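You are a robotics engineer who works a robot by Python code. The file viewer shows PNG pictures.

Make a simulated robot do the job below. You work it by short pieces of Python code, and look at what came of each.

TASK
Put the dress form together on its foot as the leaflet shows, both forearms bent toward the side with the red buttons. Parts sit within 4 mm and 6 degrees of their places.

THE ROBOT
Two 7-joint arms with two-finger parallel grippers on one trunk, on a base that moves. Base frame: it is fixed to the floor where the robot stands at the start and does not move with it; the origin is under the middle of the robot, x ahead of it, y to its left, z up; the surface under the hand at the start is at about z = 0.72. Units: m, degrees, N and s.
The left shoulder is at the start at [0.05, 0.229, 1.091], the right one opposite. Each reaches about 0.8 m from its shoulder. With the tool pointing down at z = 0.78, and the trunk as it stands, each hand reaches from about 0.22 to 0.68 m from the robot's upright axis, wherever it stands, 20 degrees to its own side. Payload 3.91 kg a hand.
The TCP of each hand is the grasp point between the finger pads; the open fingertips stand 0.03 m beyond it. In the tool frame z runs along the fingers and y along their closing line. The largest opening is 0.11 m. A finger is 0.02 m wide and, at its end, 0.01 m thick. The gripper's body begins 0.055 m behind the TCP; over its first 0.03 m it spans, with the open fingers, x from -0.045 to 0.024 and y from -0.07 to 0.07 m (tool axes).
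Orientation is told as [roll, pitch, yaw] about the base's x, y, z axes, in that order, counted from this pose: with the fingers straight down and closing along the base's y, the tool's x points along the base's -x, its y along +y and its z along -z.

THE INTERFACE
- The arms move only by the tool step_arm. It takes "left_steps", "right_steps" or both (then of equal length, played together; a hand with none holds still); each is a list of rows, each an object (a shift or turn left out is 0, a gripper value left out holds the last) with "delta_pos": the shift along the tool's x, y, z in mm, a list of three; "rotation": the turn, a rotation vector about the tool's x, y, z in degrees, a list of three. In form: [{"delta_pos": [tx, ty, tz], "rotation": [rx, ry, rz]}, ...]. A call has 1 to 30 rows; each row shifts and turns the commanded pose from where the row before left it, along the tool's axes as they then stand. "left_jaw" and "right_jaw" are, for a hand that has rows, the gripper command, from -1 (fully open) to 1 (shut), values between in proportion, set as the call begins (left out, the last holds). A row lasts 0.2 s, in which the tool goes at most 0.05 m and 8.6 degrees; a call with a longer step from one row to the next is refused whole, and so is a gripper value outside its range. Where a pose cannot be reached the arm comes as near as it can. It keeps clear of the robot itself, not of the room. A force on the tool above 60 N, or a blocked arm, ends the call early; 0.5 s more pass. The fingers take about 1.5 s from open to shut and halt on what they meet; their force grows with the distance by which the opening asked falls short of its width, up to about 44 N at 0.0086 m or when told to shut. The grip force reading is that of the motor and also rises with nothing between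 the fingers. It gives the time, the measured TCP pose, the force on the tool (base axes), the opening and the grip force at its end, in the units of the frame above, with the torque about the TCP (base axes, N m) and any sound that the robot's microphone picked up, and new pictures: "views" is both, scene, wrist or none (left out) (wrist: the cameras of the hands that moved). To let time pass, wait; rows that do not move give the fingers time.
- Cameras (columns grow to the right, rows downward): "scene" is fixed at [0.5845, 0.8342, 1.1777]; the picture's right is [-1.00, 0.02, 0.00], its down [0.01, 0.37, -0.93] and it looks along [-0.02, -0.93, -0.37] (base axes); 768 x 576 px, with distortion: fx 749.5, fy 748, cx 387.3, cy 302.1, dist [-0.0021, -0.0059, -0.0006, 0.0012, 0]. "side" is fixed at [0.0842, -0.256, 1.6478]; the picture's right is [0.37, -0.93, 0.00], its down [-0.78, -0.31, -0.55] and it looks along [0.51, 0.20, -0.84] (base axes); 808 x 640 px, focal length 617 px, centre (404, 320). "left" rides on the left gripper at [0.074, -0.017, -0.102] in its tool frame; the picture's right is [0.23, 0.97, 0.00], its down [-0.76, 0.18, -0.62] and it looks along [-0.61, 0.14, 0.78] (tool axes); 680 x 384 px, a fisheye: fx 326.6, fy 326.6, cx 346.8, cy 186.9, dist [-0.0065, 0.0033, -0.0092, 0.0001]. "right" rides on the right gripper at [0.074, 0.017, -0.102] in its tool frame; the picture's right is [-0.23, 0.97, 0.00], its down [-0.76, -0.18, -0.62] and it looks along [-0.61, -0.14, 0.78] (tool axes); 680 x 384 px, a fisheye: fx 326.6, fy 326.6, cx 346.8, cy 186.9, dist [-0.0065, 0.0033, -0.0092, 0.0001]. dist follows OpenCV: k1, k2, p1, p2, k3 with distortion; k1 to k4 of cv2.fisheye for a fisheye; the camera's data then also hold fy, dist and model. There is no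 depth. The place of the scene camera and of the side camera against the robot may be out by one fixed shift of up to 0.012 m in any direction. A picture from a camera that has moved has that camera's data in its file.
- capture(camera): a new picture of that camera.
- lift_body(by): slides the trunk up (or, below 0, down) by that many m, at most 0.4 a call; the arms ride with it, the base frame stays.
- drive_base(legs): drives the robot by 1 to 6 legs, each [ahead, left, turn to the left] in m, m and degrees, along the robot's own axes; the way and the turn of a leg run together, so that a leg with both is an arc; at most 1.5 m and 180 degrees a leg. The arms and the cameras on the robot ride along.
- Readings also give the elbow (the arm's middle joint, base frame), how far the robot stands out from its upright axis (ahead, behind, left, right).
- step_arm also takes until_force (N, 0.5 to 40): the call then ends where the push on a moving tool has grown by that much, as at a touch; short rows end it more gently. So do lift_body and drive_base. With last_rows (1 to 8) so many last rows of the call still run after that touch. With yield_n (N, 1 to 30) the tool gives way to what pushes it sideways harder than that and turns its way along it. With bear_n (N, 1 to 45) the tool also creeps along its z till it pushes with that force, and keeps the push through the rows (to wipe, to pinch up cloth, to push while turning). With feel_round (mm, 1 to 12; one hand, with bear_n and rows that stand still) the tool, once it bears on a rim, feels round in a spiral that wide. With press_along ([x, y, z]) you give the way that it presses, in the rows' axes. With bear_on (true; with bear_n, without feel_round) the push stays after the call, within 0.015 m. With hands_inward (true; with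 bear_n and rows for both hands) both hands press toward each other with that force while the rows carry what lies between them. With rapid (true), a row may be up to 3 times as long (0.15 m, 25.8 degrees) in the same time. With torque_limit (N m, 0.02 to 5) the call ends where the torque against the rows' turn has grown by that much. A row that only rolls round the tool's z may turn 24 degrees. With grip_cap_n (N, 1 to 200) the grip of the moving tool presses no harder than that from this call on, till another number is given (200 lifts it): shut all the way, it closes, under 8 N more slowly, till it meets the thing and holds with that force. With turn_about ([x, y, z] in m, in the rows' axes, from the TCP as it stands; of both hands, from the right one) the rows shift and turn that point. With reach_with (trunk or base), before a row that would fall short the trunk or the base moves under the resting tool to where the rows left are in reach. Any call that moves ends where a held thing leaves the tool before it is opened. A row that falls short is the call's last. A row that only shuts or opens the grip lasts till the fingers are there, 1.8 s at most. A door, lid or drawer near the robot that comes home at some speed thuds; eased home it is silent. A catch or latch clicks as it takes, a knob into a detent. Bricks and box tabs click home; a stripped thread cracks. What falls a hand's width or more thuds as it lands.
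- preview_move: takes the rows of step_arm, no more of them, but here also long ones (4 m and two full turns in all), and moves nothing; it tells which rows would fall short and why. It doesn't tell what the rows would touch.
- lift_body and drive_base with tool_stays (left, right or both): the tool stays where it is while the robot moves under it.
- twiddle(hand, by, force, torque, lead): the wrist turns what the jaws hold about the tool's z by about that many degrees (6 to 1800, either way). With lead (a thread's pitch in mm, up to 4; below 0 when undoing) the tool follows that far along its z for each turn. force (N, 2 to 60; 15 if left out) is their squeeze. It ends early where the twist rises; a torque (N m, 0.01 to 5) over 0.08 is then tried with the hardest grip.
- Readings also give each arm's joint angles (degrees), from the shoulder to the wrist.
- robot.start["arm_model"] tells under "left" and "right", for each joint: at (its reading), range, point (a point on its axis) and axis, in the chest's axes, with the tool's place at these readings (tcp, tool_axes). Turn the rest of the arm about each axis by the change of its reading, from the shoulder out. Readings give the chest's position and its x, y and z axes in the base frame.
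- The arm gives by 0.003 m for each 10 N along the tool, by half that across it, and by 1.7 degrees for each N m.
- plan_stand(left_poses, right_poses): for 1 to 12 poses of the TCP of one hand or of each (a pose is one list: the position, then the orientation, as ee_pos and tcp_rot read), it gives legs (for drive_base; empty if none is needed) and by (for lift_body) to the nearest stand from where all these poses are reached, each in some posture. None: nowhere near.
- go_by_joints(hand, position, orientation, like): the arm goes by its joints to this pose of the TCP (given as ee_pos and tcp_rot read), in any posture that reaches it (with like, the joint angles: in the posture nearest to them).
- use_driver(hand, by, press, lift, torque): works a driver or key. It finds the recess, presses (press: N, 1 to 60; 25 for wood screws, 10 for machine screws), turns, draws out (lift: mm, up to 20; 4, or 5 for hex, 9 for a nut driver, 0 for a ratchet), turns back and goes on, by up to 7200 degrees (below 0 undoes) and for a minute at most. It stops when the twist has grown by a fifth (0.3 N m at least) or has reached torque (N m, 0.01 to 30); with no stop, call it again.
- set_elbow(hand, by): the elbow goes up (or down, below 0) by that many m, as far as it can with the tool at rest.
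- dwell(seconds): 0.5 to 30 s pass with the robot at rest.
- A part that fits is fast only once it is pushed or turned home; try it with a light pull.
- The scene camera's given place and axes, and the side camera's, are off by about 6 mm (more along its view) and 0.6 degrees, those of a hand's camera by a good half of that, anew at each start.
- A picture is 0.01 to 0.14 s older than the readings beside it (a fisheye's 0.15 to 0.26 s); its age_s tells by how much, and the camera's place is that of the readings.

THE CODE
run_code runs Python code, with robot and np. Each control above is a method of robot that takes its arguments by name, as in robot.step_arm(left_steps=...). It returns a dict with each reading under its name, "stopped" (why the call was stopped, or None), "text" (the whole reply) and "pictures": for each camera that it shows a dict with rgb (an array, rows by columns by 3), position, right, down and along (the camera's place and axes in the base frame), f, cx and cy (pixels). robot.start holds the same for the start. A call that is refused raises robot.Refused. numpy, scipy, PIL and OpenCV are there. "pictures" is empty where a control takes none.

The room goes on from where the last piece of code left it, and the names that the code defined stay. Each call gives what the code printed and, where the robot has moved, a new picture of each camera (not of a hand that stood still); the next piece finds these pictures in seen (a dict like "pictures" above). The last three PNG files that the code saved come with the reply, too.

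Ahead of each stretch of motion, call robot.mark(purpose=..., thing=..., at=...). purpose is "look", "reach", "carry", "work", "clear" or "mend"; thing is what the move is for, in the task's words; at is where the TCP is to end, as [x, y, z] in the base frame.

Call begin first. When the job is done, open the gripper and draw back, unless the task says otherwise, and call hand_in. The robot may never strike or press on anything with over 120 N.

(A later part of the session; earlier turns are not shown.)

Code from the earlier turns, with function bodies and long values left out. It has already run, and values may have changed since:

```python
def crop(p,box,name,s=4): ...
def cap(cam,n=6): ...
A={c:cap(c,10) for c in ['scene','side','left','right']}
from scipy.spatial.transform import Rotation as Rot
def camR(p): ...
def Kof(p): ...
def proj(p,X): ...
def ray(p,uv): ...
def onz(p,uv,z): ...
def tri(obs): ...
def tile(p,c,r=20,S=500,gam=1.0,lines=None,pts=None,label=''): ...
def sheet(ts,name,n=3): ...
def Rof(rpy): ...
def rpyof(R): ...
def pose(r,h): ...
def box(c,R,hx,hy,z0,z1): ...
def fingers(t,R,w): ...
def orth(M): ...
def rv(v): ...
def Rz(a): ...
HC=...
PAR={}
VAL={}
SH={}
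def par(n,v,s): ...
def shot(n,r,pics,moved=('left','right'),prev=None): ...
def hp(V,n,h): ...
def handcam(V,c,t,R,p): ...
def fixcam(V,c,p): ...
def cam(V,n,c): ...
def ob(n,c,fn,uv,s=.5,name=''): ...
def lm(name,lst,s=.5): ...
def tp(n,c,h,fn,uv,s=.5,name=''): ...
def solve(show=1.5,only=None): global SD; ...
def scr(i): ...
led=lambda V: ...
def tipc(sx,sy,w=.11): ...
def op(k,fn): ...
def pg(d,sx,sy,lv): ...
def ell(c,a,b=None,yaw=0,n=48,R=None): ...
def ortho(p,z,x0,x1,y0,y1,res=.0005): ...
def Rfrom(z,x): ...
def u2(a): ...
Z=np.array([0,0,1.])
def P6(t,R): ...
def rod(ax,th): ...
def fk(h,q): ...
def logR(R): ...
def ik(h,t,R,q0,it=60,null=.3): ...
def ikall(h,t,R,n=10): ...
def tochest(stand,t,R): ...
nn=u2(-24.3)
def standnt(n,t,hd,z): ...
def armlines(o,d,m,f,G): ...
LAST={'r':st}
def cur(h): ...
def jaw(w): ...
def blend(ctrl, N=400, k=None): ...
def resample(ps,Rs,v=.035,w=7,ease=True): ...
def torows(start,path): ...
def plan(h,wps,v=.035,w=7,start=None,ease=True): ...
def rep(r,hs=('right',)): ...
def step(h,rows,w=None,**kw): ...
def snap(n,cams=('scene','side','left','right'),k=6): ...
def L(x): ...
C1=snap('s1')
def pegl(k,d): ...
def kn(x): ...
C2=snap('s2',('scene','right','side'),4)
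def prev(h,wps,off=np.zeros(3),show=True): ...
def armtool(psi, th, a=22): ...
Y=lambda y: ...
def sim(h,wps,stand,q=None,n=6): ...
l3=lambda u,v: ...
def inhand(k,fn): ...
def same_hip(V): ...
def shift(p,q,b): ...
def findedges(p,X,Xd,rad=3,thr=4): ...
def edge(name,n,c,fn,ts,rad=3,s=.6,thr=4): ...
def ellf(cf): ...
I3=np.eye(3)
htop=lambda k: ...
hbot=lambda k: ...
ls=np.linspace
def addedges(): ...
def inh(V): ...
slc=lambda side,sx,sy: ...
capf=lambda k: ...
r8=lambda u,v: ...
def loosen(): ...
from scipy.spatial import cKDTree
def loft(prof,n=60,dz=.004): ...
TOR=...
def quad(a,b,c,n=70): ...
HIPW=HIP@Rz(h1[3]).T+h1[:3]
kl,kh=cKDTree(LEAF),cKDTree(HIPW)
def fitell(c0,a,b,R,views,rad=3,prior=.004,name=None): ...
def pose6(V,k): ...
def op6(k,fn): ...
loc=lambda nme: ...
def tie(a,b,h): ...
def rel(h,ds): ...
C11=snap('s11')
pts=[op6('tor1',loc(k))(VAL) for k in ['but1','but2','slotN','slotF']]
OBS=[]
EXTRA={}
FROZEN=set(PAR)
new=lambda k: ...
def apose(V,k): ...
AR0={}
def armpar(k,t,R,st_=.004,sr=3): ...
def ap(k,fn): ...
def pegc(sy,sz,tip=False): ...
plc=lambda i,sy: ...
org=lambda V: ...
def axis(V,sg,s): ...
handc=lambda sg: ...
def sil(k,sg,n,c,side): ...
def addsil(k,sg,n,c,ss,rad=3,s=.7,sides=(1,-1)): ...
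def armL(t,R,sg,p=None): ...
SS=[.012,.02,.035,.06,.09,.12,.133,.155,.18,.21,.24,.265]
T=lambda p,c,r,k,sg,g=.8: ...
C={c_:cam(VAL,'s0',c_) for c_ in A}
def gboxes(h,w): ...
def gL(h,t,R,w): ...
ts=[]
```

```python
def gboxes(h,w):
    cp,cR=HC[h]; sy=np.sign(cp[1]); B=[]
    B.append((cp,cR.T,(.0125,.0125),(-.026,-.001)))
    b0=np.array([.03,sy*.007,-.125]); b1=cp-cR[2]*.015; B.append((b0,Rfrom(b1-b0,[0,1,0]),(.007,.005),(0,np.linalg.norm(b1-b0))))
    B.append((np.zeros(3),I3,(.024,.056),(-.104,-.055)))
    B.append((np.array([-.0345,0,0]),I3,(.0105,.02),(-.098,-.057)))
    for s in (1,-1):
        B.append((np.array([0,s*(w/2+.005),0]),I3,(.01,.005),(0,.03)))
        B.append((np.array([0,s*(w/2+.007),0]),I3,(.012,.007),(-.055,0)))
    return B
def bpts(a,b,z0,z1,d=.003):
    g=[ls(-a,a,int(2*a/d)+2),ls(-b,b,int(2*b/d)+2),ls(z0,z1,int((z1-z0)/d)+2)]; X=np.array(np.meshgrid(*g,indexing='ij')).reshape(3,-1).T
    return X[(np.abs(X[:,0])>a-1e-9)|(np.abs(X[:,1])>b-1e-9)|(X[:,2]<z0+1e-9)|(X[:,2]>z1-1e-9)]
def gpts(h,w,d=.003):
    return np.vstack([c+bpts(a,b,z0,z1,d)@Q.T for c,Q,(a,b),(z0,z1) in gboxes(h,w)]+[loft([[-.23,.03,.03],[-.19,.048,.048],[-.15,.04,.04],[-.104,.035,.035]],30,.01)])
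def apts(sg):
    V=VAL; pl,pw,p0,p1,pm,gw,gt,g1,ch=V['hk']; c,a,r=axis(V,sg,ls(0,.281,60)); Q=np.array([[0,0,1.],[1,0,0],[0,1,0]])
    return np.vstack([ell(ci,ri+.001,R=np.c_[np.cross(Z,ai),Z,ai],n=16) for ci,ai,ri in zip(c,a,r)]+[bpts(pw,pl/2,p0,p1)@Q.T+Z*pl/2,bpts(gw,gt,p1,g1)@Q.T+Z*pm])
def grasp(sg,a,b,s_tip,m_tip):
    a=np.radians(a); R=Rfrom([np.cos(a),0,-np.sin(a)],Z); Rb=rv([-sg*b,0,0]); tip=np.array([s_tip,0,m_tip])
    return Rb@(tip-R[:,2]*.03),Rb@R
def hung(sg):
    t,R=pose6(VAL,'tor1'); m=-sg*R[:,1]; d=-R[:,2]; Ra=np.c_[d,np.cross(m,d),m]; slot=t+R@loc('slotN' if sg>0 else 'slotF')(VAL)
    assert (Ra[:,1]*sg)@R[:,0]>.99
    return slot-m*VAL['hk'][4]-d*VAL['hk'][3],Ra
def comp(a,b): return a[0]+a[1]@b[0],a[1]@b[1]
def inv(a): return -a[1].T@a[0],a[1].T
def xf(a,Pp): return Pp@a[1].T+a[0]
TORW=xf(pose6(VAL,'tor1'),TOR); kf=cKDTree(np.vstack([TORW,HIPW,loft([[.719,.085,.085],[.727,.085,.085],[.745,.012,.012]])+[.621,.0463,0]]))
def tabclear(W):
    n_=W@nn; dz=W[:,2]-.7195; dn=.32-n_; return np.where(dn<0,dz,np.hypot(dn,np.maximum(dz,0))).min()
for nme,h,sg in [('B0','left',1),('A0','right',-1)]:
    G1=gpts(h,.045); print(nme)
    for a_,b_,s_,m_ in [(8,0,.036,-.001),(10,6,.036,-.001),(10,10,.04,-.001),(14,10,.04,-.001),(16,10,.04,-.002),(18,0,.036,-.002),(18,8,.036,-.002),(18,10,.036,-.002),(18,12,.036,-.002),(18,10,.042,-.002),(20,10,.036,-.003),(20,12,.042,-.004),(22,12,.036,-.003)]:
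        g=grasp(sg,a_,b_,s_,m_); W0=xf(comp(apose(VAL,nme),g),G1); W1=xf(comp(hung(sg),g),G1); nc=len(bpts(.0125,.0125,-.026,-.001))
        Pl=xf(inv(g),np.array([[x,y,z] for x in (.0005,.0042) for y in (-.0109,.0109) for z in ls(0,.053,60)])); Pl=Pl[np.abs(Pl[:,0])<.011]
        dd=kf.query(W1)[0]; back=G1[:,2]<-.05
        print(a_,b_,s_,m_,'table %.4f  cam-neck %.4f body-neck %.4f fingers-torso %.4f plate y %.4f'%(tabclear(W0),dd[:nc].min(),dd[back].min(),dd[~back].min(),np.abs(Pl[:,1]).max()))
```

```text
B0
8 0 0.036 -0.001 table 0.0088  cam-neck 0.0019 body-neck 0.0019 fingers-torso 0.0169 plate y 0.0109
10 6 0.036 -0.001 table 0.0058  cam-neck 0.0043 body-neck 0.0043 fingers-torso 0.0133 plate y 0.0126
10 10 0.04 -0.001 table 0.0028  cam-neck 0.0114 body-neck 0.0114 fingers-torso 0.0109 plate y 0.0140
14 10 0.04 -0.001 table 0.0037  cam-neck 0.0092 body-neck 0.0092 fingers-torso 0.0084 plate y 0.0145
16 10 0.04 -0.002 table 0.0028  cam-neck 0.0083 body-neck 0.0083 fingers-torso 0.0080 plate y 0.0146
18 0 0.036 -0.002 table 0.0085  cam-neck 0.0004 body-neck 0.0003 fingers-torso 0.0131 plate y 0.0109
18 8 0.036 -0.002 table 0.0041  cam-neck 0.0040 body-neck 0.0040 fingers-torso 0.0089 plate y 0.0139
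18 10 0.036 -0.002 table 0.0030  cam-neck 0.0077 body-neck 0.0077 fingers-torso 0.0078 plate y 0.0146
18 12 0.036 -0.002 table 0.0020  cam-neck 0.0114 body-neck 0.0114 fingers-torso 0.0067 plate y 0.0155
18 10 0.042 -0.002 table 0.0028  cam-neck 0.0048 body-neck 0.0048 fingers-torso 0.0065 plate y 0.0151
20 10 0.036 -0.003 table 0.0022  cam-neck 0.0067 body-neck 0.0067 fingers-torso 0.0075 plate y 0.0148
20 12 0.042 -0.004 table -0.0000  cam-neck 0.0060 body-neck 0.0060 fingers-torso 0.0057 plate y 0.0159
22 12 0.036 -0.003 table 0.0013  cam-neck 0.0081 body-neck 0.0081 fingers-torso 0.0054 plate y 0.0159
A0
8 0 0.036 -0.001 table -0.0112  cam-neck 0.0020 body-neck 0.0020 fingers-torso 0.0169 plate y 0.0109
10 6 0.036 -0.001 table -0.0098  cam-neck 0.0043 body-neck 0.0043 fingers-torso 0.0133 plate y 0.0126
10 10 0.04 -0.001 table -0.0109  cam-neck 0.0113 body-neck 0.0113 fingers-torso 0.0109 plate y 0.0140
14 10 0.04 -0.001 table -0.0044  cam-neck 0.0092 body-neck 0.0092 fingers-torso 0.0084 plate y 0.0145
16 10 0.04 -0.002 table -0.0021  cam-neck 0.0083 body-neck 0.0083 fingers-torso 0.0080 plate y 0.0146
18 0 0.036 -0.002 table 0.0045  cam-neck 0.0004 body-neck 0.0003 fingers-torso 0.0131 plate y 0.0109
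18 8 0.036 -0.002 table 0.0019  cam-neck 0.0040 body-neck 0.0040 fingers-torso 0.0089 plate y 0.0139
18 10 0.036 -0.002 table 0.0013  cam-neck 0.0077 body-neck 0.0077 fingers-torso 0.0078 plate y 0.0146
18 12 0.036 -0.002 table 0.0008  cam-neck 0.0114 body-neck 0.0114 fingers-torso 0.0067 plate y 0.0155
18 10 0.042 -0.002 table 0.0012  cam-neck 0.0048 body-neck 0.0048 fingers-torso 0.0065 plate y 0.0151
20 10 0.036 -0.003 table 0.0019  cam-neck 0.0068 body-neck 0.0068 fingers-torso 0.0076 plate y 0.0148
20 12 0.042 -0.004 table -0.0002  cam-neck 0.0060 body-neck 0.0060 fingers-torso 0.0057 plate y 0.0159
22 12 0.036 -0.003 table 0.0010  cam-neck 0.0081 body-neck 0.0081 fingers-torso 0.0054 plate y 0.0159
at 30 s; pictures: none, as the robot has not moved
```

```python
gB=grasp(1,13,10,.040,0.); gA=grasp(-1,19.5,11,.038,-.0005)
GB=comp(apose(VAL,'B0'),gB); GA=comp(apose(VAL,'A0'),gA)
preB=(GB[0]-GB[1][:,2]*.02+Z*.015,GB[1]); preA=(GA[0]-GA[1][:,2]*.025+Z*.025,GA[1])
def slerp(R1,R2,f): return R1@rod(*(lambda v:(v/(np.linalg.norm(v)+1e-12),np.linalg.norm(v)*f))(Rot.from_matrix(R1.T@R2).as_rotvec()))
tl,Rl=cur('left');tr,Rr=cur('right')
for Ra,Rb_ in [(Rl,GB[1]),(Rr,GA[1])]: print(np.degrees(Rot.from_matrix(Rb_@Ra.T).as_rotvec()),np.degrees(Rot.from_matrix(Rb_@Ra.T).magnitude()))
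def timed(ctrl,n,v=.04,w=7.5):
    ps,Rs=blend([(np.array(a,float),b) for a,b in ctrl])
    dp=np.linalg.norm(np.diff(ps,axis=0),axis=1)/v; da=np.degrees((Rot.from_matrix(Rs[:-1]).inv()*Rot.from_matrix(Rs[1:])).magnitude())/w
    s=np.r_[0,np.cumsum(np.maximum(dp,da)+1e-9)]; wts=np.ones(n); wts[[0,-1]]=.4; wts[[1,-2]]=.75
    out=[]
    for x in np.interp(np.cumsum(wts)/wts.sum()*s[-1],s,np.arange(len(s))):
        i=min(int(x),len(s)-2); f=x-i; out.append((ps[i]*(1-f)+ps[i+1]*f,orth(Rs[i]*(1-f)+Rs[i+1]*f)))
    return out
def mx(rows): return round(max(np.linalg.norm(r.get('delta_pos',0)) for r in rows),1),round(max(np.linalg.norm(r.get('rotation',0)) for r in rows),1)
pL=timed([(tl,Rl),([.52,.30,1.0],slerp(Rl,GB[1],.5)),(preB[0]-GB[1][:,2]*.02+Z*.04,slerp(Rl,GB[1],.97)),preB],28)
pR=timed([(tr,Rr),(tr+[0,0,.04],Rr),(tr+[-.06,-.06,.04],slerp(Rr,GA[1],.1)),([.45,-.09,1.05],slerp(Rr,GA[1],.45)),(preA[0]-GA[1][:,2]*.02+Z*.04,slerp(Rr,GA[1],.97)),preA],28)
rL,rR=torows((tl,Rl),pL),torows((tr,Rr),pR); print(mx(rL),mx(rR))
print(robot.preview_move(left_steps=rL,right_steps=rR)['text'])
GPL,GPR=gpts('left',.065,.006),gpts('right',.065,.006); stand=[.121,.047,0,1.246]
def check(h,path,GP,held=None,q=None,other=None,every=1):
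    q=np.array(LAST['r'][h+'_joint angles']) if q is None else q
    for i,p in enumerate(path):
        W=xf(p,GP); q,e,mg,el=ik(h,*tochest(stand,*p),q,10,.03); el=el+[stand[0],stand[1],stand[3]]; wr=p[0]-p[1][:,2]*.19; fa=ls(el,wr,10)
        s=f'{i} {p[0].round(3)} q {q.round(0)} e {e:.3f} fig {kf.query(W)[0].min():.3f} forearm {kf.query(fa)[0].min()-.045:.3f} tab {tabclear(W):.3f}'
        if held is not None:
            Wa=xf(p,held); s+=f' | held fig {kf.query(Wa)[0].min():.3f} leaf {kl.query(Wa)[0].min():.3f} tab {tabclear(Wa):.3f}'
            if other is not None: s+=f' other {other.query(np.vstack([Wa,W]))[0].min():.3f}'
        if i%every==0 or i==len(path)-1: print(s)
    return q
qL=check('left',pL,GPL,every=3); qR=check('right',pR,GPR,every=2)
def armpose(top,psi,th): return np.array(top,float),Rz(psi)@rv([0,th,0])
cen=VAL['tor1'][:3]; fy=VAL['tor1'][3]
def ring(ang,r_,z): p=cen+u2(ang)*r_; return [p[0],p[1],z]
HB,HA=hung(1),hung(-1); zh=HB[0][2]+.0253+.008; print(HB[0],HA[0],zh)
b0=apose(VAL,'B0'); a0=apose(VAL,'A0')
ctlB=[b0,armpose(b0[0]+[0,0,.07],-26,8),armpose([.50,.25,1.0],-26,55),armpose(ring(fy,.165,zh+.005),fy-180+8,88),armpose(ring(fy+60,.16,zh+.01),fy-180+72,90),(HB[0]+Z*.0333,HB[1])]
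ctlA=[a0,armpose(a0[0]+[0,0,.07],67,8),armpose([.44,.10,1.0],60,55),armpose([.47,.19,zh+.005],-10,90),armpose(ring(fy-62,.16,zh+.01),fy-180-75,90),(HA[0]+Z*.0333,HA[1])]
cB=timed([comp(c,gB) for c in ctlB],28); cA=timed([comp(c,gA) for c in ctlA],36)
print(mx(torows(GB,cB)),mx(torows(GA,cA)))
oth=cKDTree(np.vstack([xf(preA,GPR),xf(a0,apts(-1))]))
check('left',cB,gpts('left',.032,.006),xf(inv(gB),apts(1)),qL,oth,2); check('right',cA,gpts('right',.032,.006),xf(inv(gA),apts(-1)),qR,None,2)
wl=pL[3::4]+[GB]+cB[1::2]+[comp(HB,gB)]; wr_=pR[3::4]+[preA]*16
print(robot.preview_move(left_steps=torows((tl,Rl),wl),right_steps=torows((tr,Rr),wr_))['text'])
wr_=pR[3::4]+[GA]+cA[1::2]+[comp(HA,gA)]; wl=pL[3::4]+[preB]*20
print(robot.preview_move(left_steps=torows((tl,Rl),wl),right_steps=torows((tr,Rr),wr_))['text'])
```

```text
5.   52.  -78.  104.  -74.   96. -109.] e 0.000 fig 0.114 forearm 0.253 tab 0.403
6 [0.546 0.261 1.113] q [  87.   62.  -79.  109.  -71.   82. -102.] e 0.000 fig 0.114 forearm 0.263 tab 0.350
9 [0.537 0.275 1.065] q [ 78.  71. -80. 112. -68.  67. -98.] e 0.000 fig 0.122 forearm 0.267 tab 0.300
12 [0.529 0.287 1.018] q [ 68.  78. -83. 113. -61.  49. -98.] e 0.000 fig 0.136 forearm 0.286 tab 0.253
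15 [0.522 0.298 0.97 ] q [  56.   81.  -85.  111.  -45.   32. -108.] e 0.000 fig 0.159 forearm 0.312 tab 0.209
18 [0.518 0.307 0.923] q [  38.   79.  -79.  108.  -11.   21. -134.] e 0.000 fig 0.187 forearm 0.329 tab 0.169
21 [0.517 0.311 0.877] q [  13.   72.  -60.  103.   22.   20. -160.] e 0.000 fig 0.171 forearm 0.341 tab 0.132
24 [0.519 0.312 0.824] q [  -4.   58.  -44.   94.   32.   21. -167.] e 0.000 fig 0.159 forearm 0.333 tab 0.084
27 [0.531 0.307 0.767] q [  -6.   44.  -39.   81.   30.   24. -163.] e 0.000 fig 0.144 forearm 0.311 tab 0.023
0 [0.618 0.046 1.175] q [ 103.    9.  -88.   72.  -79.   98. -134.] e 0.000 fig 0.017 forearm 0.159 tab 0.426
2 [0.589 0.017 1.203] q [ 106.   17.  -85.   81.  -72.  100. -126.] e 0.000 fig 0.024 forearm 0.192 tab 0.450
4 [ 0.553 -0.015  1.184] q [ 103.   27.  -85.   93.  -67.   95. -115.] e 0.000 fig 0.050 forearm 0.184 tab 0.427
6 [ 0.526 -0.036  1.154] q [  99.   36.  -86.  102.  -65.   89. -106.] e 0.000 fig 0.067 forearm 0.174 tab 0.394
8 [ 0.501 -0.054  1.121] q [ 94.  45. -87. 110. -64.  82. -99.] e 0.000 fig 0.065 forearm 0.172 tab 0.359
10 [ 0.479 -0.066  1.086] q [ 89.  52. -88. 116. -64.  73. -94.] e 0.000 fig 0.069 forearm 0.170 tab 0.324
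12 [ 0.463 -0.072  1.051] q [ 83.  58. -90. 120. -64.  64. -90.] e 0.000 fig 0.070 forearm 0.158 tab 0.290
14 [ 0.45  -0.071  1.017] q [ 76.  62. -93. 121. -65.  55. -87.] e 0.000 fig 0.085 forearm 0.157 tab 0.257
16 [ 0.44  -0.067  0.983] q [ 69.  64. -95. 122. -64.  45. -86.] e 0.000 fig 0.095 forearm 0.164 tab 0.226
18 [ 0.432 -0.059  0.95 ] q [ 62.  64. -97. 121. -62.  34. -86.] e 0.000 fig 0.103 forearm 0.179 tab 0.198
20 [ 0.427 -0.05   0.918] q [ 53.  63. -96. 118. -57.  24. -88.] e 0.000 fig 0.103 forearm 0.197 tab 0.170
22 [ 0.421 -0.039  0.882] q [ 41.  60. -91. 114. -48.  17. -95.] e 0.000 fig 0.095 forearm 0.214 tab 0.140
24 [ 0.417 -0.026  0.842] q [  24.   55.  -80.  108.  -38.   14. -105.] e 0.000 fig 0.089 forearm 0.222 tab 0.097
26 [ 0.416 -0.01   0.795] q [  10.   46.  -68.   99.  -33.   15. -112.] e 0.000 fig 0.091 forearm 0.215 tab 0.048
27 [ 0.417 -0.005  0.783] q [   9.   43.  -67.   96.  -32.   16. -113.] e 0.000 fig 0.086 forearm 0.212 tab 0.035
[ 0.5798 -0.0569  1.0831] [0.6611 0.1502 1.0831] 1.116405907825313
(np.float64(34.1), np.float64(6.4)) (np.float64(35.6), np.float64(6.7))
0 [0.548 0.298 0.761] q [  -3.   42.  -40.   79.   28.   21. -161.] e 0.000 fig 0.140 forearm 0.293 tab 0.015 | held fig 0.096 leaf 0.031 tab 0.009 other 0.023
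2 [0.544 0.291 0.82 ] q [ -10.   47.  -29.  100.   29.   -3. -162.] e 0.000 fig 0.137 forearm 0.287 tab 0.075 | held fig 0.088 leaf 0.046 tab 0.030 other 0.051
4 [0.535 0.279 0.879] q [ -10.   52.  -23.  118.   30.  -31. -155.] e 0.000 fig 0.133 forearm 0.258 tab 0.130 | held fig 0.075 leaf 0.069 tab 0.036 other 0.078
6 [0.525 0.264 0.929] q [   2.   54.  -26.  128.   37.  -57. -150.] e 0.000 fig 0.139 forearm 0.235 tab 0.176 | held fig 0.067 leaf 0.099 tab 0.037 other 0.087
8 [0.514 0.242 0.976] q [  19.   49.  -31.  132.   46.  -85. -144.] e 0.000 fig 0.123 forearm 0.215 tab 0.223 | held fig 0.063 leaf 0.139 tab 0.046 other 0.082
10 [0.502 0.208 1.023] q [  37.   39.  -37.  129.   56. -109. -132.] e 0.000 fig 0.099 forearm 0.188 tab 0.269 | held fig 0.060 leaf 0.188 tab 0.063 other 0.058
12 [0.489 0.161 1.065] q [  58.   32.  -53.  122.   75. -115. -111.] e 0.000 fig 0.088 forearm 0.151 tab 0.314 | held fig 0.064 leaf 0.239 tab 0.089 other 0.064
14 [0.482 0.11  1.095] q [  71.   24.  -62.  113.   88. -113.  -93.] e 0.000 fig 0.074 forearm 0.130 tab 0.343 | held fig 0.061 leaf 0.277 tab 0.113 other 0.081
16 [0.482 0.068 1.108] q [  77.   18.  -66.  106.   94. -109.  -79.] e 0.000 fig 0.060 forearm 0.123 tab 0.357 | held fig 0.055 leaf 0.293 tab 0.126 other 0.091
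18 [0.486 0.035 1.113] q [  80.   14.  -69.  101.   95. -105.  -66.] e 0.000 fig 0.055 forearm 0.118 tab 0.362 | held fig 0.051 leaf 0.293 tab 0.131 other 0.079
20 [0.492 0.006 1.114] q [  82.   11.  -71.   98.   94. -100.  -54.] e 0.000 fig 0.055 forearm 0.114 tab 0.363 | held fig 0.047 leaf 0.286 tab 0.132 other 0.066
22 [ 0.507 -0.019  1.113] q [ 84.   8. -73.  93.  93. -97. -43.] e 0.000 fig 0.050 forearm 0.108 tab 0.362 | held fig 0.035 leaf 0.270 tab 0.131 other 0.067
24 [ 0.533 -0.039  1.111] q [ 85.   5. -75.  86.  91. -94. -34.] e 0.000 fig 0.029 forearm 0.098 tab 0.360 | held fig 0.018 leaf 0.244 tab 0.129 other 0.064
26 [ 0.57  -0.049  1.107] q [ 86.   2. -76.  78.  89. -91. -29.] e 0.000 fig 0.013 forearm 0.085 tab 0.356 | held fig 0.009 leaf 0.209 tab 0.125 other 0.069
27 [ 0.581 -0.05   1.106] q [ 86.   2. -76.  75.  89. -91. -28.] e 0.000 fig 0.013 forearm 0.082 tab 0.355 | held fig 0.005 leaf 0.199 tab 0.124 other 0.076
0 [0.424 0.018 0.764] q [  12.   38.  -70.   91.  -33.   14. -112.] e 0.000 fig 0.082 forearm 0.191 tab 0.019 | held fig 0.071 leaf 0.228 tab 0.009
2 [0.427 0.03  0.825] q [  45.   44. -106.  109.  -28.  -12.  -95.] e 0.000 fig 0.092 forearm 0.188 tab 0.076 | held fig 0.085 leaf 0.229 tab 0.030
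4 [0.433 0.053 0.885] q [  76.   31. -127.  122.    4.  -31.  -96.] e 0.000 fig 0.074 forearm 0.144 tab 0.133 | held fig 0.090 leaf 0.227 tab 0.035
6 [0.44  0.079 0.935] q [  96.   17. -129.  124.   37.  -36.  -96.] e 0.000 fig 0.065 forearm 0.124 tab 0.181 | held fig 0.090 leaf 0.226 tab 0.037
8 [0.447 0.103 0.98 ] q [ 112.    4. -127.  118.   74.  -33. -104.] e 0.000 fig 0.060 forearm 0.126 tab 0.225 | held fig 0.080 leaf 0.223 tab 0.045
10 [0.454 0.123 1.014] q [ 115.    1. -121.  110.  101.  -42. -114.] e 0.000 fig 0.071 forearm 0.121 tab 0.259 | held fig 0.064 leaf 0.224 tab 0.056
12 [0.46  0.139 1.04 ] q [ 114.   -1. -116.  102.  114.  -52. -113.] e 0.000 fig 0.073 forearm 0.121 tab 0.286 | held fig 0.055 leaf 0.232 tab 0.068
14 [0.465 0.152 1.06 ] q [ 114.   -3. -113.   95.  122.  -59. -108.] e 0.000 fig 0.068 forearm 0.122 tab 0.306 | held fig 0.056 leaf 0.245 tab 0.080
16 [0.472 0.164 1.077] q [ 114.   -5. -112.   88.  128.  -64. -100.] e 0.000 fig 0.061 forearm 0.123 tab 0.323 | held fig 0.064 leaf 0.262 tab 0.093
18 [0.483 0.173 1.091] q [ 113.   -6. -111.   83.  133.  -67.  -92.] e 0.000 fig 0.051 forearm 0.122 tab 0.338 | held fig 0.075 leaf 0.280 tab 0.106
20 [0.495 0.181 1.102] q [ 113.   -6. -111.   79.  136.  -67.  -82.] e 0.000 fig 0.044 forearm 0.121 tab 0.349 | held fig 0.086 leaf 0.294 tab 0.117
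22 [0.51  0.187 1.109] q [ 113.   -6. -112.   76.  138.  -66.  -71.] e 0.000 fig 0.041 forearm 0.120 tab 0.357 | held fig 0.089 leaf 0.304 tab 0.125
24 [0.527 0.19  1.113] q [ 114.   -6. -113.   75.  138.  -63.  -60.] e 0.000 fig 0.037 forearm 0.118 tab 0.362 | held fig 0.082 leaf 0.308 tab 0.130
26 [0.544 0.192 1.114] q [ 115.   -6. -114.   75.  138.  -60.  -48.] e 0.000 fig 0.039 forearm 0.116 tab 0.363 | held fig 0.070 leaf 0.305 tab 0.131
28 [0.563 0.191 1.115] q [ 117.   -6. -117.   74.  137.  -56.  -36.] e 0.000 fig 0.044 forearm 0.113 tab 0.364 | held fig 0.058 leaf 0.296 tab 0.132
30 [0.586 0.186 1.114] q [ 118.   -6. -120.   73.  136.  -53.  -24.] e 0.000 fig 0.046 forearm 0.109 tab 0.363 | held fig 0.042 leaf 0.281 tab 0.131
32 [0.614 0.174 1.112] q [ 118.   -6. -123.   72.  135.  -51.  -12.] e 0.000 fig 0.036 forearm 0.101 tab 0.361 | held fig 0.021 leaf 0.257 tab 0.129
34 [0.646 0.151 1.108] q [ 118.   -5. -126.   69.  134.  -50.   -4.] e 0.000 fig 0.014 forearm 0.090 tab 0.357 | held fig 0.010 leaf 0.221 tab 0.125
35 [0.656 0.142 1.107] q [ 117.   -5. -126.   68.  133.  -50.   -2.] e 0.000 fig 0.013 forearm 0.087 tab 0.356 | held fig 0.005 leaf 0.209 tab 0.124
every row is in reach
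every row is in reach
at 30 s; pictures: scene, side
```

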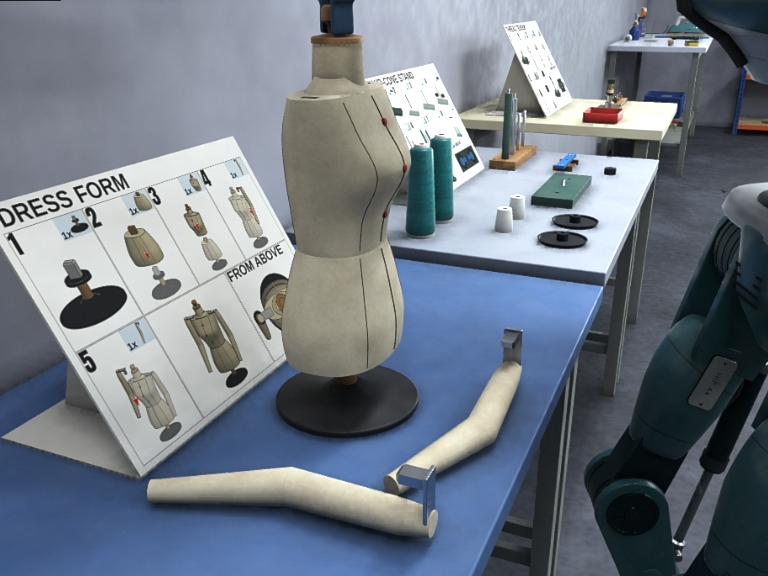

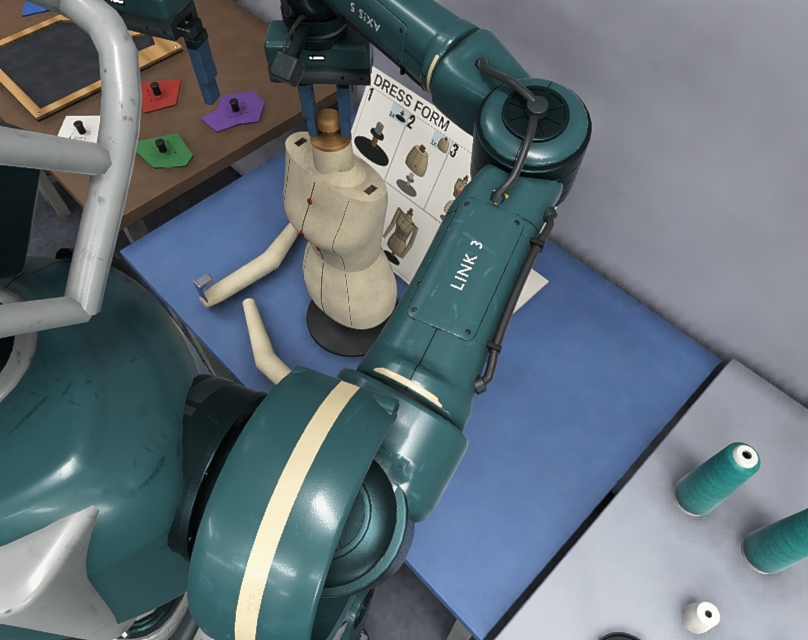

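```python
print(mx(rL),mx(rR)); pv=robot.preview_move(left_steps=rL,right_steps=rR)['text']; print(pv)
if pv.startswith('every'):
    robot.mark(purpose='clear',thing='torso of the dress form',at=L(tr))
    r=step('right',[{}],w=.062)
    if r['right_width']>.055:
        robot.mark(purpose='reach',thing='arms of the dress form',at=L(GB[0]))
        r=rep(robot.step_arm(left_steps=rL,right_steps=rR,left_jaw=jaw(.058)),('left','right'))
        C12=snap('s12'); loosen()
        for h,pre in [('left',preB),('right',preA)]:
            t,R=hp(VAL,'s12',h); print(h,t-pre[0],np.degrees(logR(R@pre[1].T)))
        print(shift(C11['scene'],C12['scene'],(275,85,400,190)))
        T=lambda p,c,r,k,sg,g=.8,S=750:tile(p,c,r,S,g,armL(*(apose(VAL,k) if isinstance(k,str) else k),sg,p))
        sheet([T(C12['left'],(350,125),125,'B0',1),T(C12['right'],(340,125),125,'A0',-1)],'a.png')
```

```text
(np.float64(22.7), np.float64(6.3)) (np.float64(30.6), np.float64(5.8))
every row is in reach
t 30.6 stopped None chest [0.1206, 0.0474, 1.2463]
right [0.6193, 0.0472, 1.163] [0.3, -0.2, 18.7] F [-1.0, 0.1, -0.7] T [-0.01, 0.0, 0.0] w 0.0616 0.0 q [102.0, 9.4, -87.7, 72.8, -79.7, 97.2, -134.3]
['left_mean force: [-0.26, 0.02, 0.13]', 'right_mean force: [0.23, 0.04, -0.42]', "right joints allow a turn about the tool's z of: [330.0, -30.0]", 'stops so far: 1']
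t 36.6 stopped None chest [0.1207, 0.0474, 1.2465]
left [0.5318, 0.3076, 0.767] [37.7, 71.7, -169.9] F [-0.1, -0.3, -0.6] T [-0.02, -0.03, 0.01] w 0.0581 0.1 q [-9.1, 40.7, -32.0, 80.9, 14.8, 22.7, -151.9]
right [0.4156, -0.0038, 0.7848] [-30.2, 66.0, -141.2] F [0.5, -0.2, -0.5] T [-0.04, 0.0, -0.01] w 0.0616 0.0 q [7.2, 43.1, -64.8, 96.3, -35.9, 15.6, -110.4]
["left joints allow a turn about the tool's z of: [70.0, -360.0]", "right joints allow a turn about the tool's z of: [360.0, -90.0]", 'stops so far: 1']
left [ 0.0007  0.0002 -0.0002] [-0.1216 -0.192  -0.2308]
right [-0.0002  0.0011  0.0003] [-0.0082 -0.0285 -0.2251]
(array([-0.2533, -0.0677]), 0.9532625871566577)
at 37 s; pictures: scene, right, left, side, a.png
```

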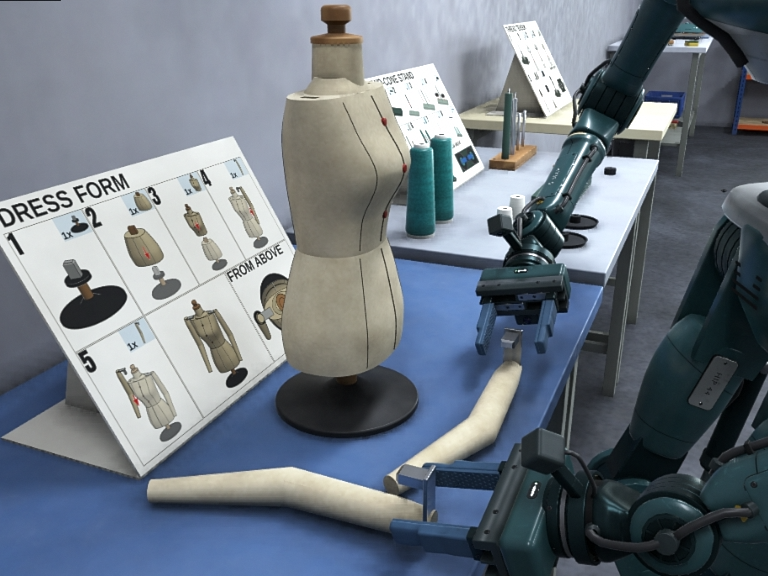

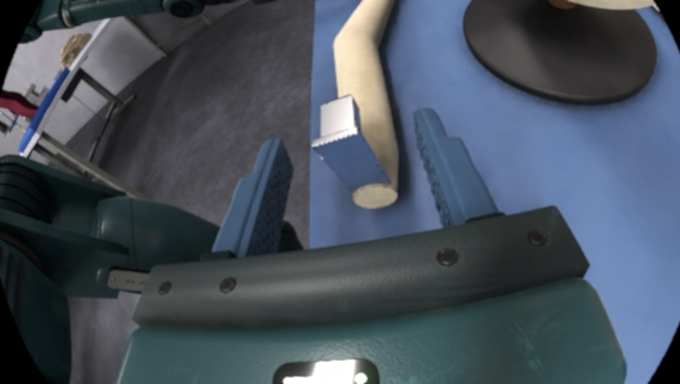

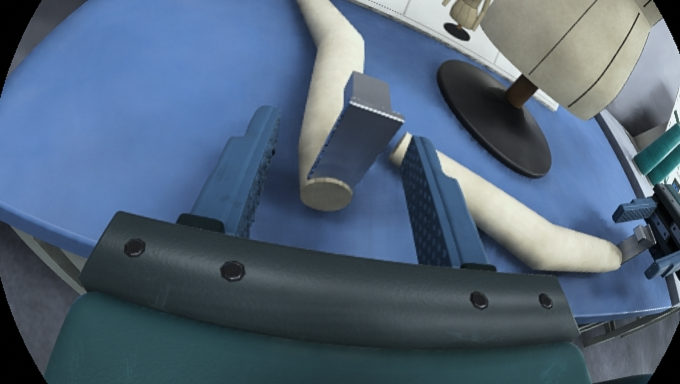

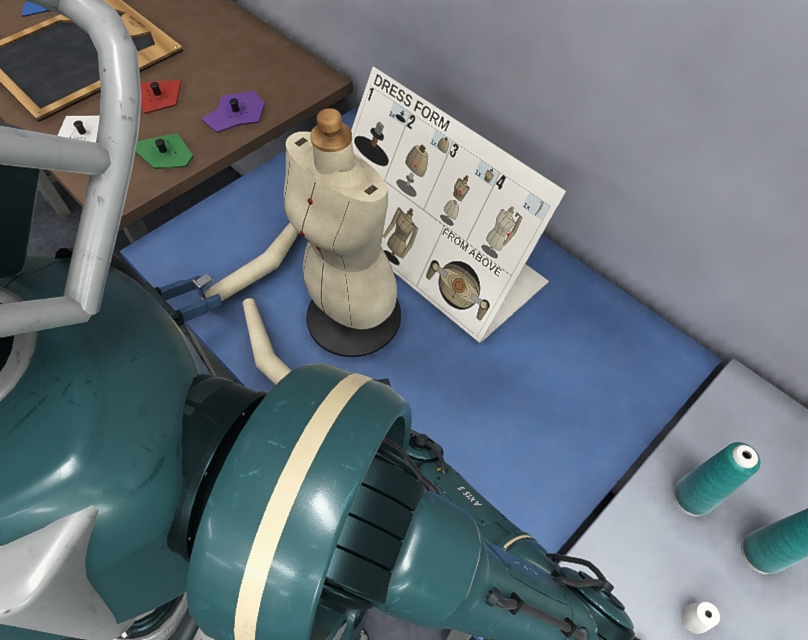

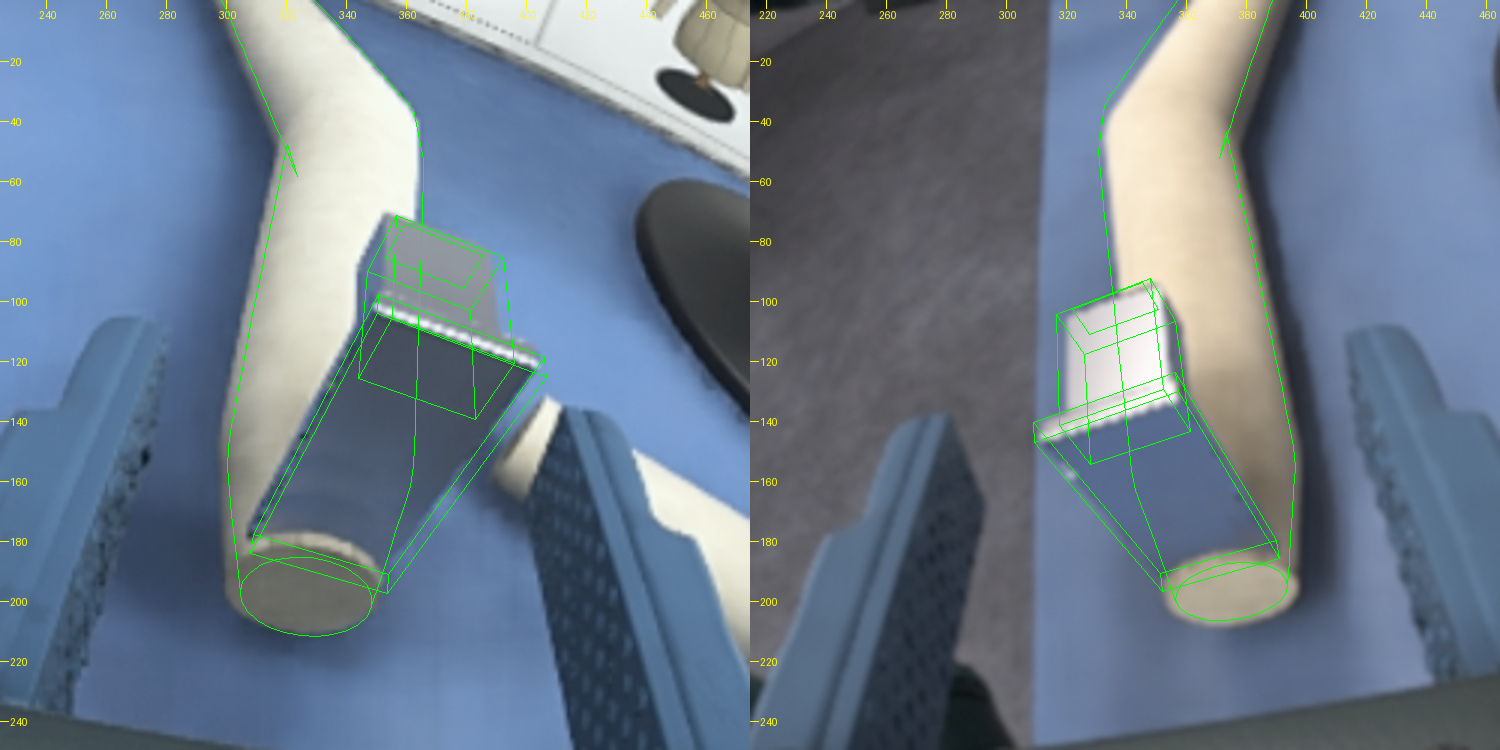

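```python
sheet([tile(C12['left'],(373,98),36,750,.8),tile(C12['left'],(333,182),36,750,.8),tile(C12['right'],(335,125),36,750,1),tile(C12['right'],(370,180),36,750,.9)],'a.png',2)
sheet([tile(C12['scene'],(420,505),48,750,.7,gL('left',*hp(VAL,'s12','left'),.0597)),tile(C12['scene'],(512,335),45,750,.7,gL('right',*hp(VAL,'s12','right'),.0632)),tile(C12['left'],(632,243),40,750,.7,armL(*apose(VAL,'A0'),-1)),tile(C12['side'],(335,165),48,750,.8,pts=[op6('tor1',loc(k))(VAL) for k in ['but1','slotN','slotF','knob']])],'b.png',2)
for b in [(360,180,380,198),(291,133,310,149),(302,193,316,208)]: print(shift(C11['side'],C12['side'],b))
```

```text
(array([0.3943, 0.1405]), 0.9826394183520004)
(array([0.3258, 0.1062]), 0.9528390058644537)
(array([ 0.4983, -0.0417]), 0.9630835346249546)
at 37 s; pictures: a.png, b.png
```

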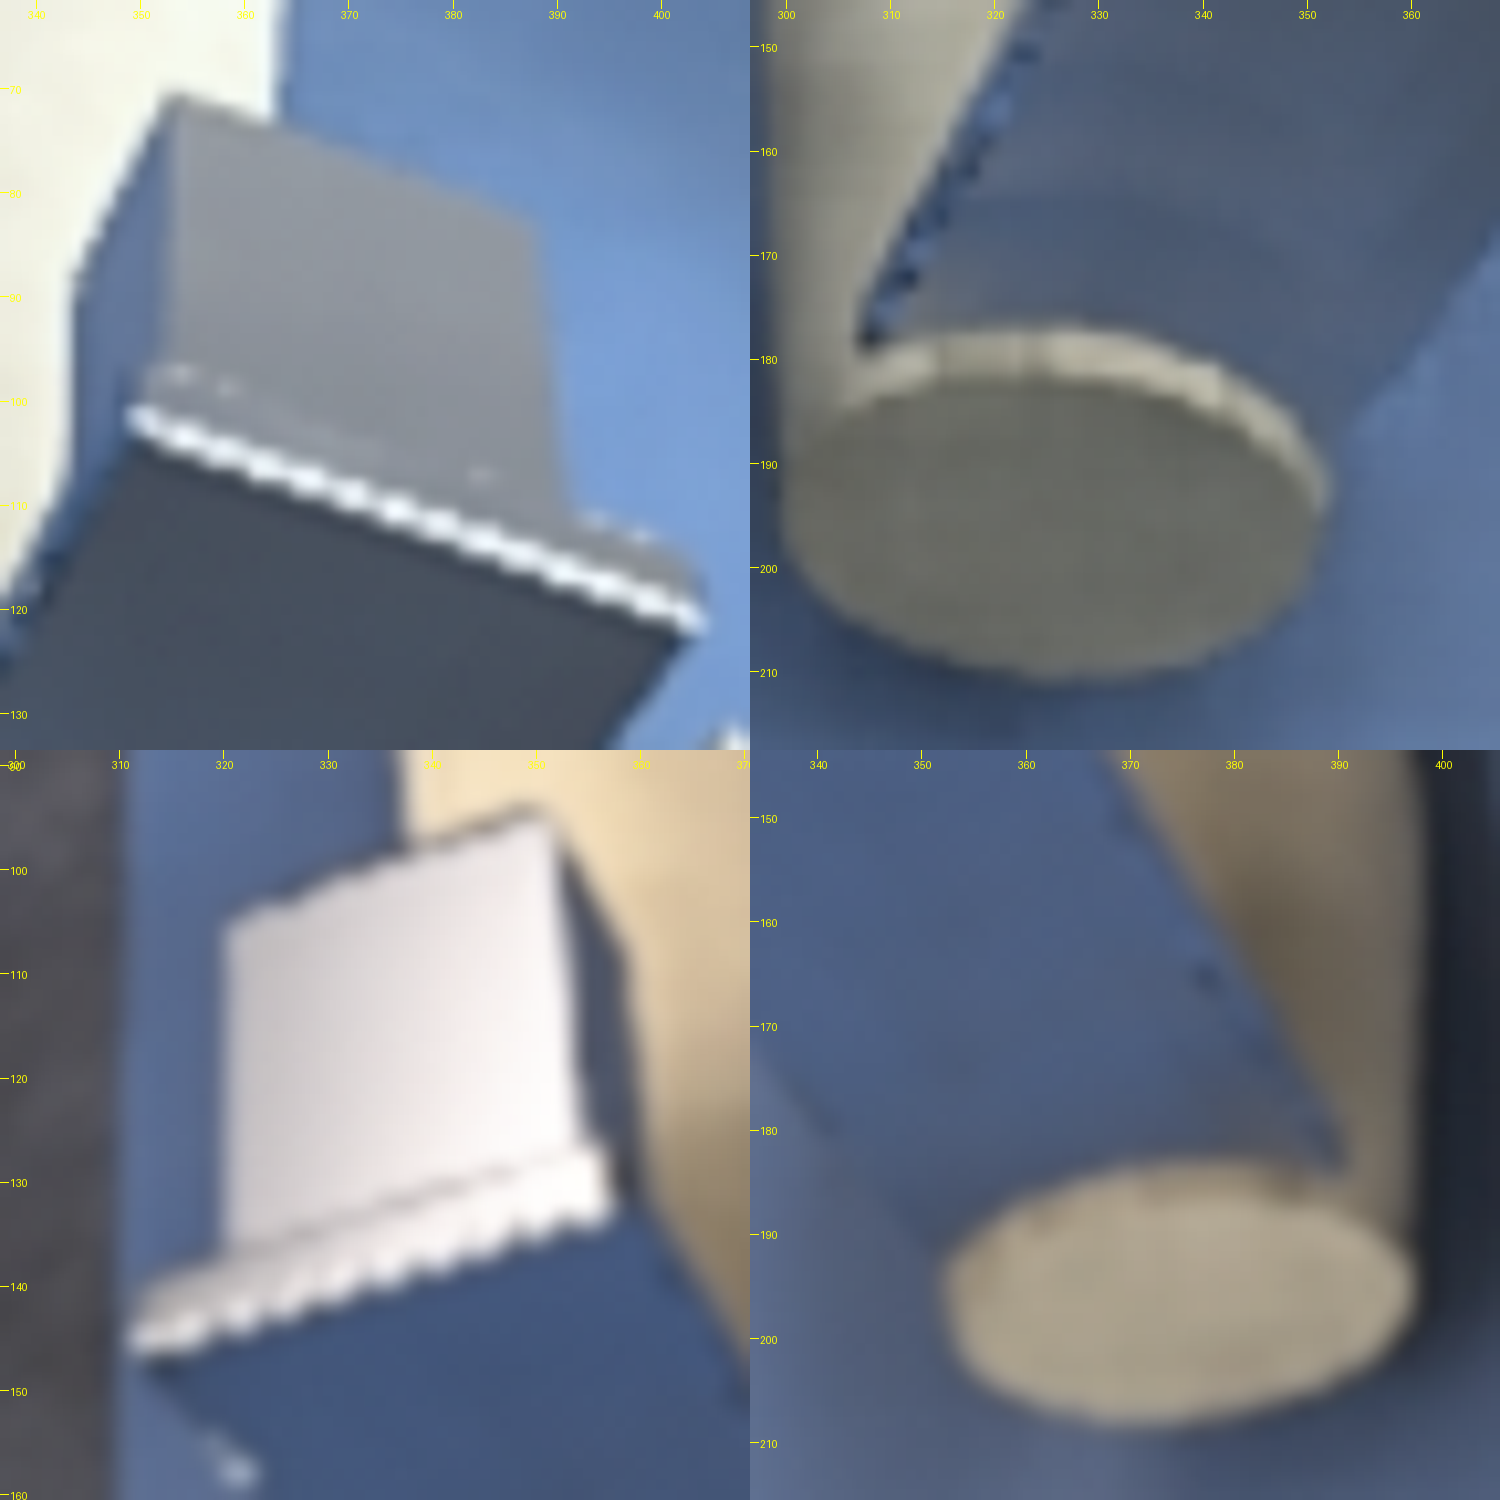

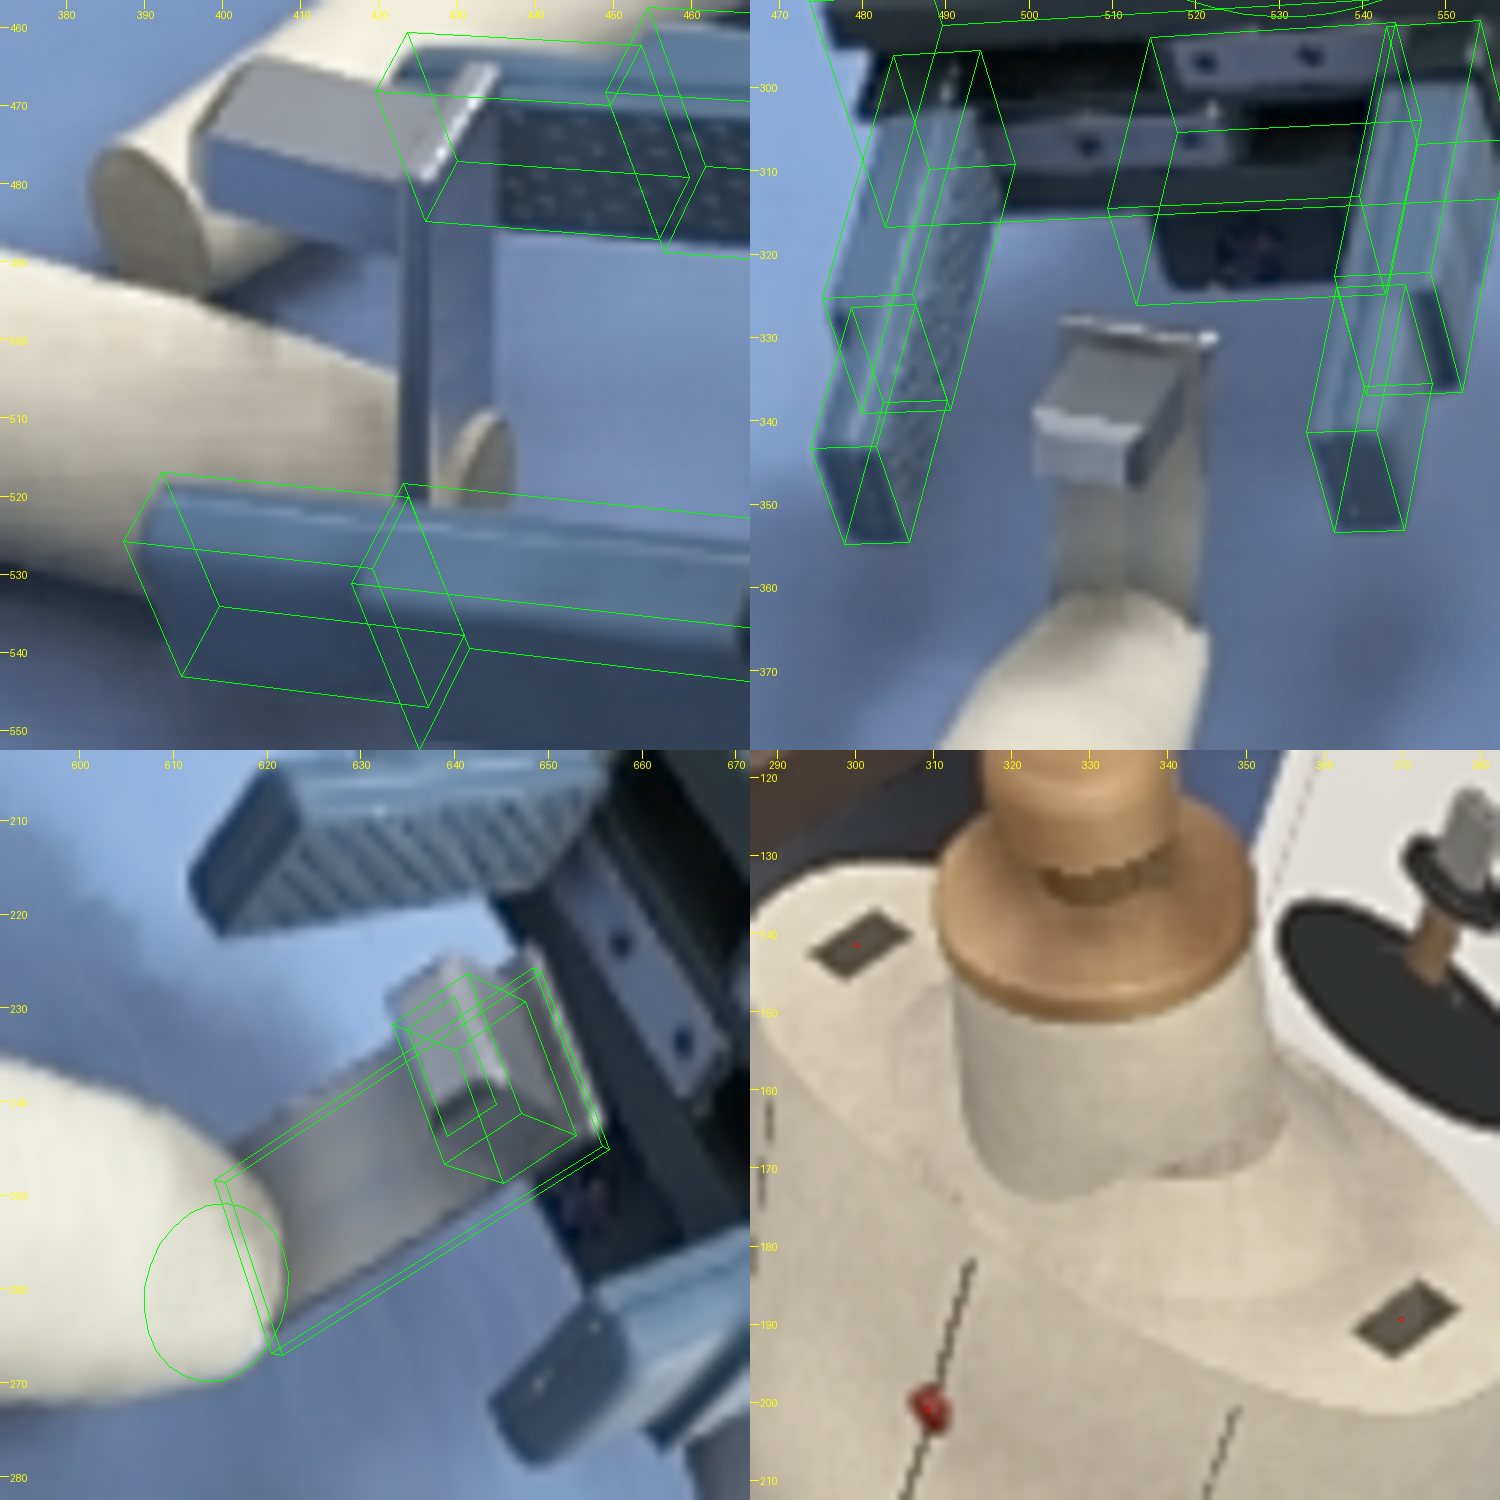

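```python
for fn,uv in [(pegc(1,1),(353,70)),(pegc(-1,1),(388.3,83)),(pegc(1,-1),(343.5,88.5)),(plc(0,1),(348.3,102.5)),(plc(0,-1),(404.7,122.7)),(plc(1,1),(350.7,95.7)),(plc(1,-1),(403.5,114.5)),(org,(325.7,196.3))]: ob('s12','left',ap('B0',fn),uv,.8,'B')
for fn,uv in [(pegc(-1,1),(351.3,93.8)),(pegc(1,1),(320,105.3)),(pegc(-1,-1),(358.8,107.5)),(plc(0,-1),(357.8,133.5)),(plc(0,1),(310.7,147)),(plc(1,-1),(356.3,126)),(plc(1,1),(311.5,140)),(org,(375,197.5))]: ob('s12','right',ap('A0',fn),uv,.8,'A')
for fn,uv in [(pegc(-1,-1),(632.5,229)),(pegc(-1,1),(640.7,224)),(plc(1,1),(655.5,244))]: ob('s12','left',ap('A0',fn),uv,.8,'A')
for sx,sy,uv in [(1,1,(481.7,343.2)),(-1,1,(485.5,354.6)),(1,-1,(533.7,341.7)),(-1,-1,(536.8,353.3))]: tp('s12','scene','right',tipc(sx,sy,.0616),uv,.7,'tip')
tp('s12','scene','left',tipc(1,-1,.0581),(392.7,517.7),1,'tip')
def topf(k):
    def cf(V): t,R=apose(V,k); return t,V['ag'][0],V['ag'][0],np.c_[R[:,1],R[:,2],R[:,0]]
    return ellf(cf)
solve(2,new)
VAL['ag'][0]=.0115
for rad in (4,2.5):
    edge('Btop','s12','left',topf('B0'),ls(170,350,9),rad);edge('Atop','s12','right',topf('A0'),ls(190,370,9),rad)
    addsil('B0',1,'s12','left',[.008,.016,.024,.035,.05,.07,.1,.13,.17,.2,.23],rad,1,(1,-1));addsil('A0',-1,'s12','right',[.008,.016,.024,.035,.05,.07,.1,.13,.17,.2,.23],rad,1,(1,-1))
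    for k,sg,c in [('B0',1,'left'),('A0',-1,'right')]:
        for side in (1,-1):
            u=proj(cam(VAL,'s12',c),sil(k,sg,'s12',c,side)(VAL,np.array([.03])))[0,0]
            if (sg>0 and u>330) or (sg<0 and u<370): addsil(k,sg,'s12',c,[.12,.135,.17,.2,.23],rad,1,(side,))
    solve(2,new)
for k in ['ag','hk','A0','B0','s12_left','s12_right']: print(k,VAL[k],SD[k])
for k in ['A0','B0']: print(apose(VAL,k)[1])
C12={c_:cam(VAL,'s12',c_) for c_ in A}
sheet([T(C12['left'],(350,130),90,'B0',1),T(C12['right'],(350,130),90,'A0',-1)],'a.png')
for nme,h,sg,g in [('B0','left',1,gB),('A0','right',-1,gA)]:
    G_=comp(apose(VAL,nme),g); d=comp(inv(hp(VAL,'s12',h)),G_); print(h,d[0],np.degrees(logR(d[1])),tabclear(xf(G_,gpts(h,.045))),kf.query(xf(comp(hung(sg),g),gpts(h,.045)))[0].min())
```

```text
cost 165.4661900276104 n 283
 res s0 scene B [ 0.2 -1.2]
 res s12 right A [-1.7  0.1]
cost 211.65019440479807 n 331
 res s0 scene B [ 0.2 -1.3]
 res s0 side A [-0.5  1.2]
 res s12 left B [-1.6 -0.4]
cost 191.11636547928168 n 328
 res s0 scene B [ 0.2 -1.3]
 res s12 left B [-1.6 -0.4]
ag [ 0.0116  0.0292  0.0163  0.1466  0.0177 24.3823  0.1328  0.0099] [0.0001 0.0022 0.0002 0.0007 0.0002 0.2259 0.0009 0.0003]
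hk [ 0.0533  0.0105 -0.0003  0.0037  0.0453  0.0081  0.0051  0.029   0.0019] [0.0004 0.0001 0.0003 0.0003 0.0004 0.0001 0.0002 0.0005 0.0005]
A0 [ 0.4184  0.0091  0.7406 -1.7652  1.5209  0.1074] [0.0002 0.0004 0.0004 0.2251 0.1673 0.1219]
B0 [0.5384 0.3011 0.741  1.739  1.7588 1.4434] [0.0003 0.0003 0.0004 0.2194 0.1475 0.1257]
s12_left [-0.0009 -0.0009 -0.0003 -0.0065 -0.0331 -0.2376] [0.0003 0.0003 0.0003 0.1003 0.1208 0.0884]
s12_right [-0.0003  0.0006  0.0006  0.0588 -0.0126  0.2451] [0.0002 0.0003 0.0003 0.1429 0.1444 0.1287]
[[ 0.3912 -0.9198  0.0302]
 [ 0.9199  0.3918  0.0159]
 [-0.0265  0.0216  0.9994]]
[[ 0.8989  0.4364  0.0379]
 [-0.4369  0.8995  0.0056]
 [-0.0316 -0.0216  0.9993]]
left [-0.0137 -0.0034  0.0241] [ 0.7546 -0.0731 -0.3655] 0.004407191939868715 0.007952863675989274
right [-0.0238  0.0061  0.0332] [-0.2127  0.0034  0.4731] 0.003576979706287231 0.005008992380709004
at 37 s; pictures: a.png
```

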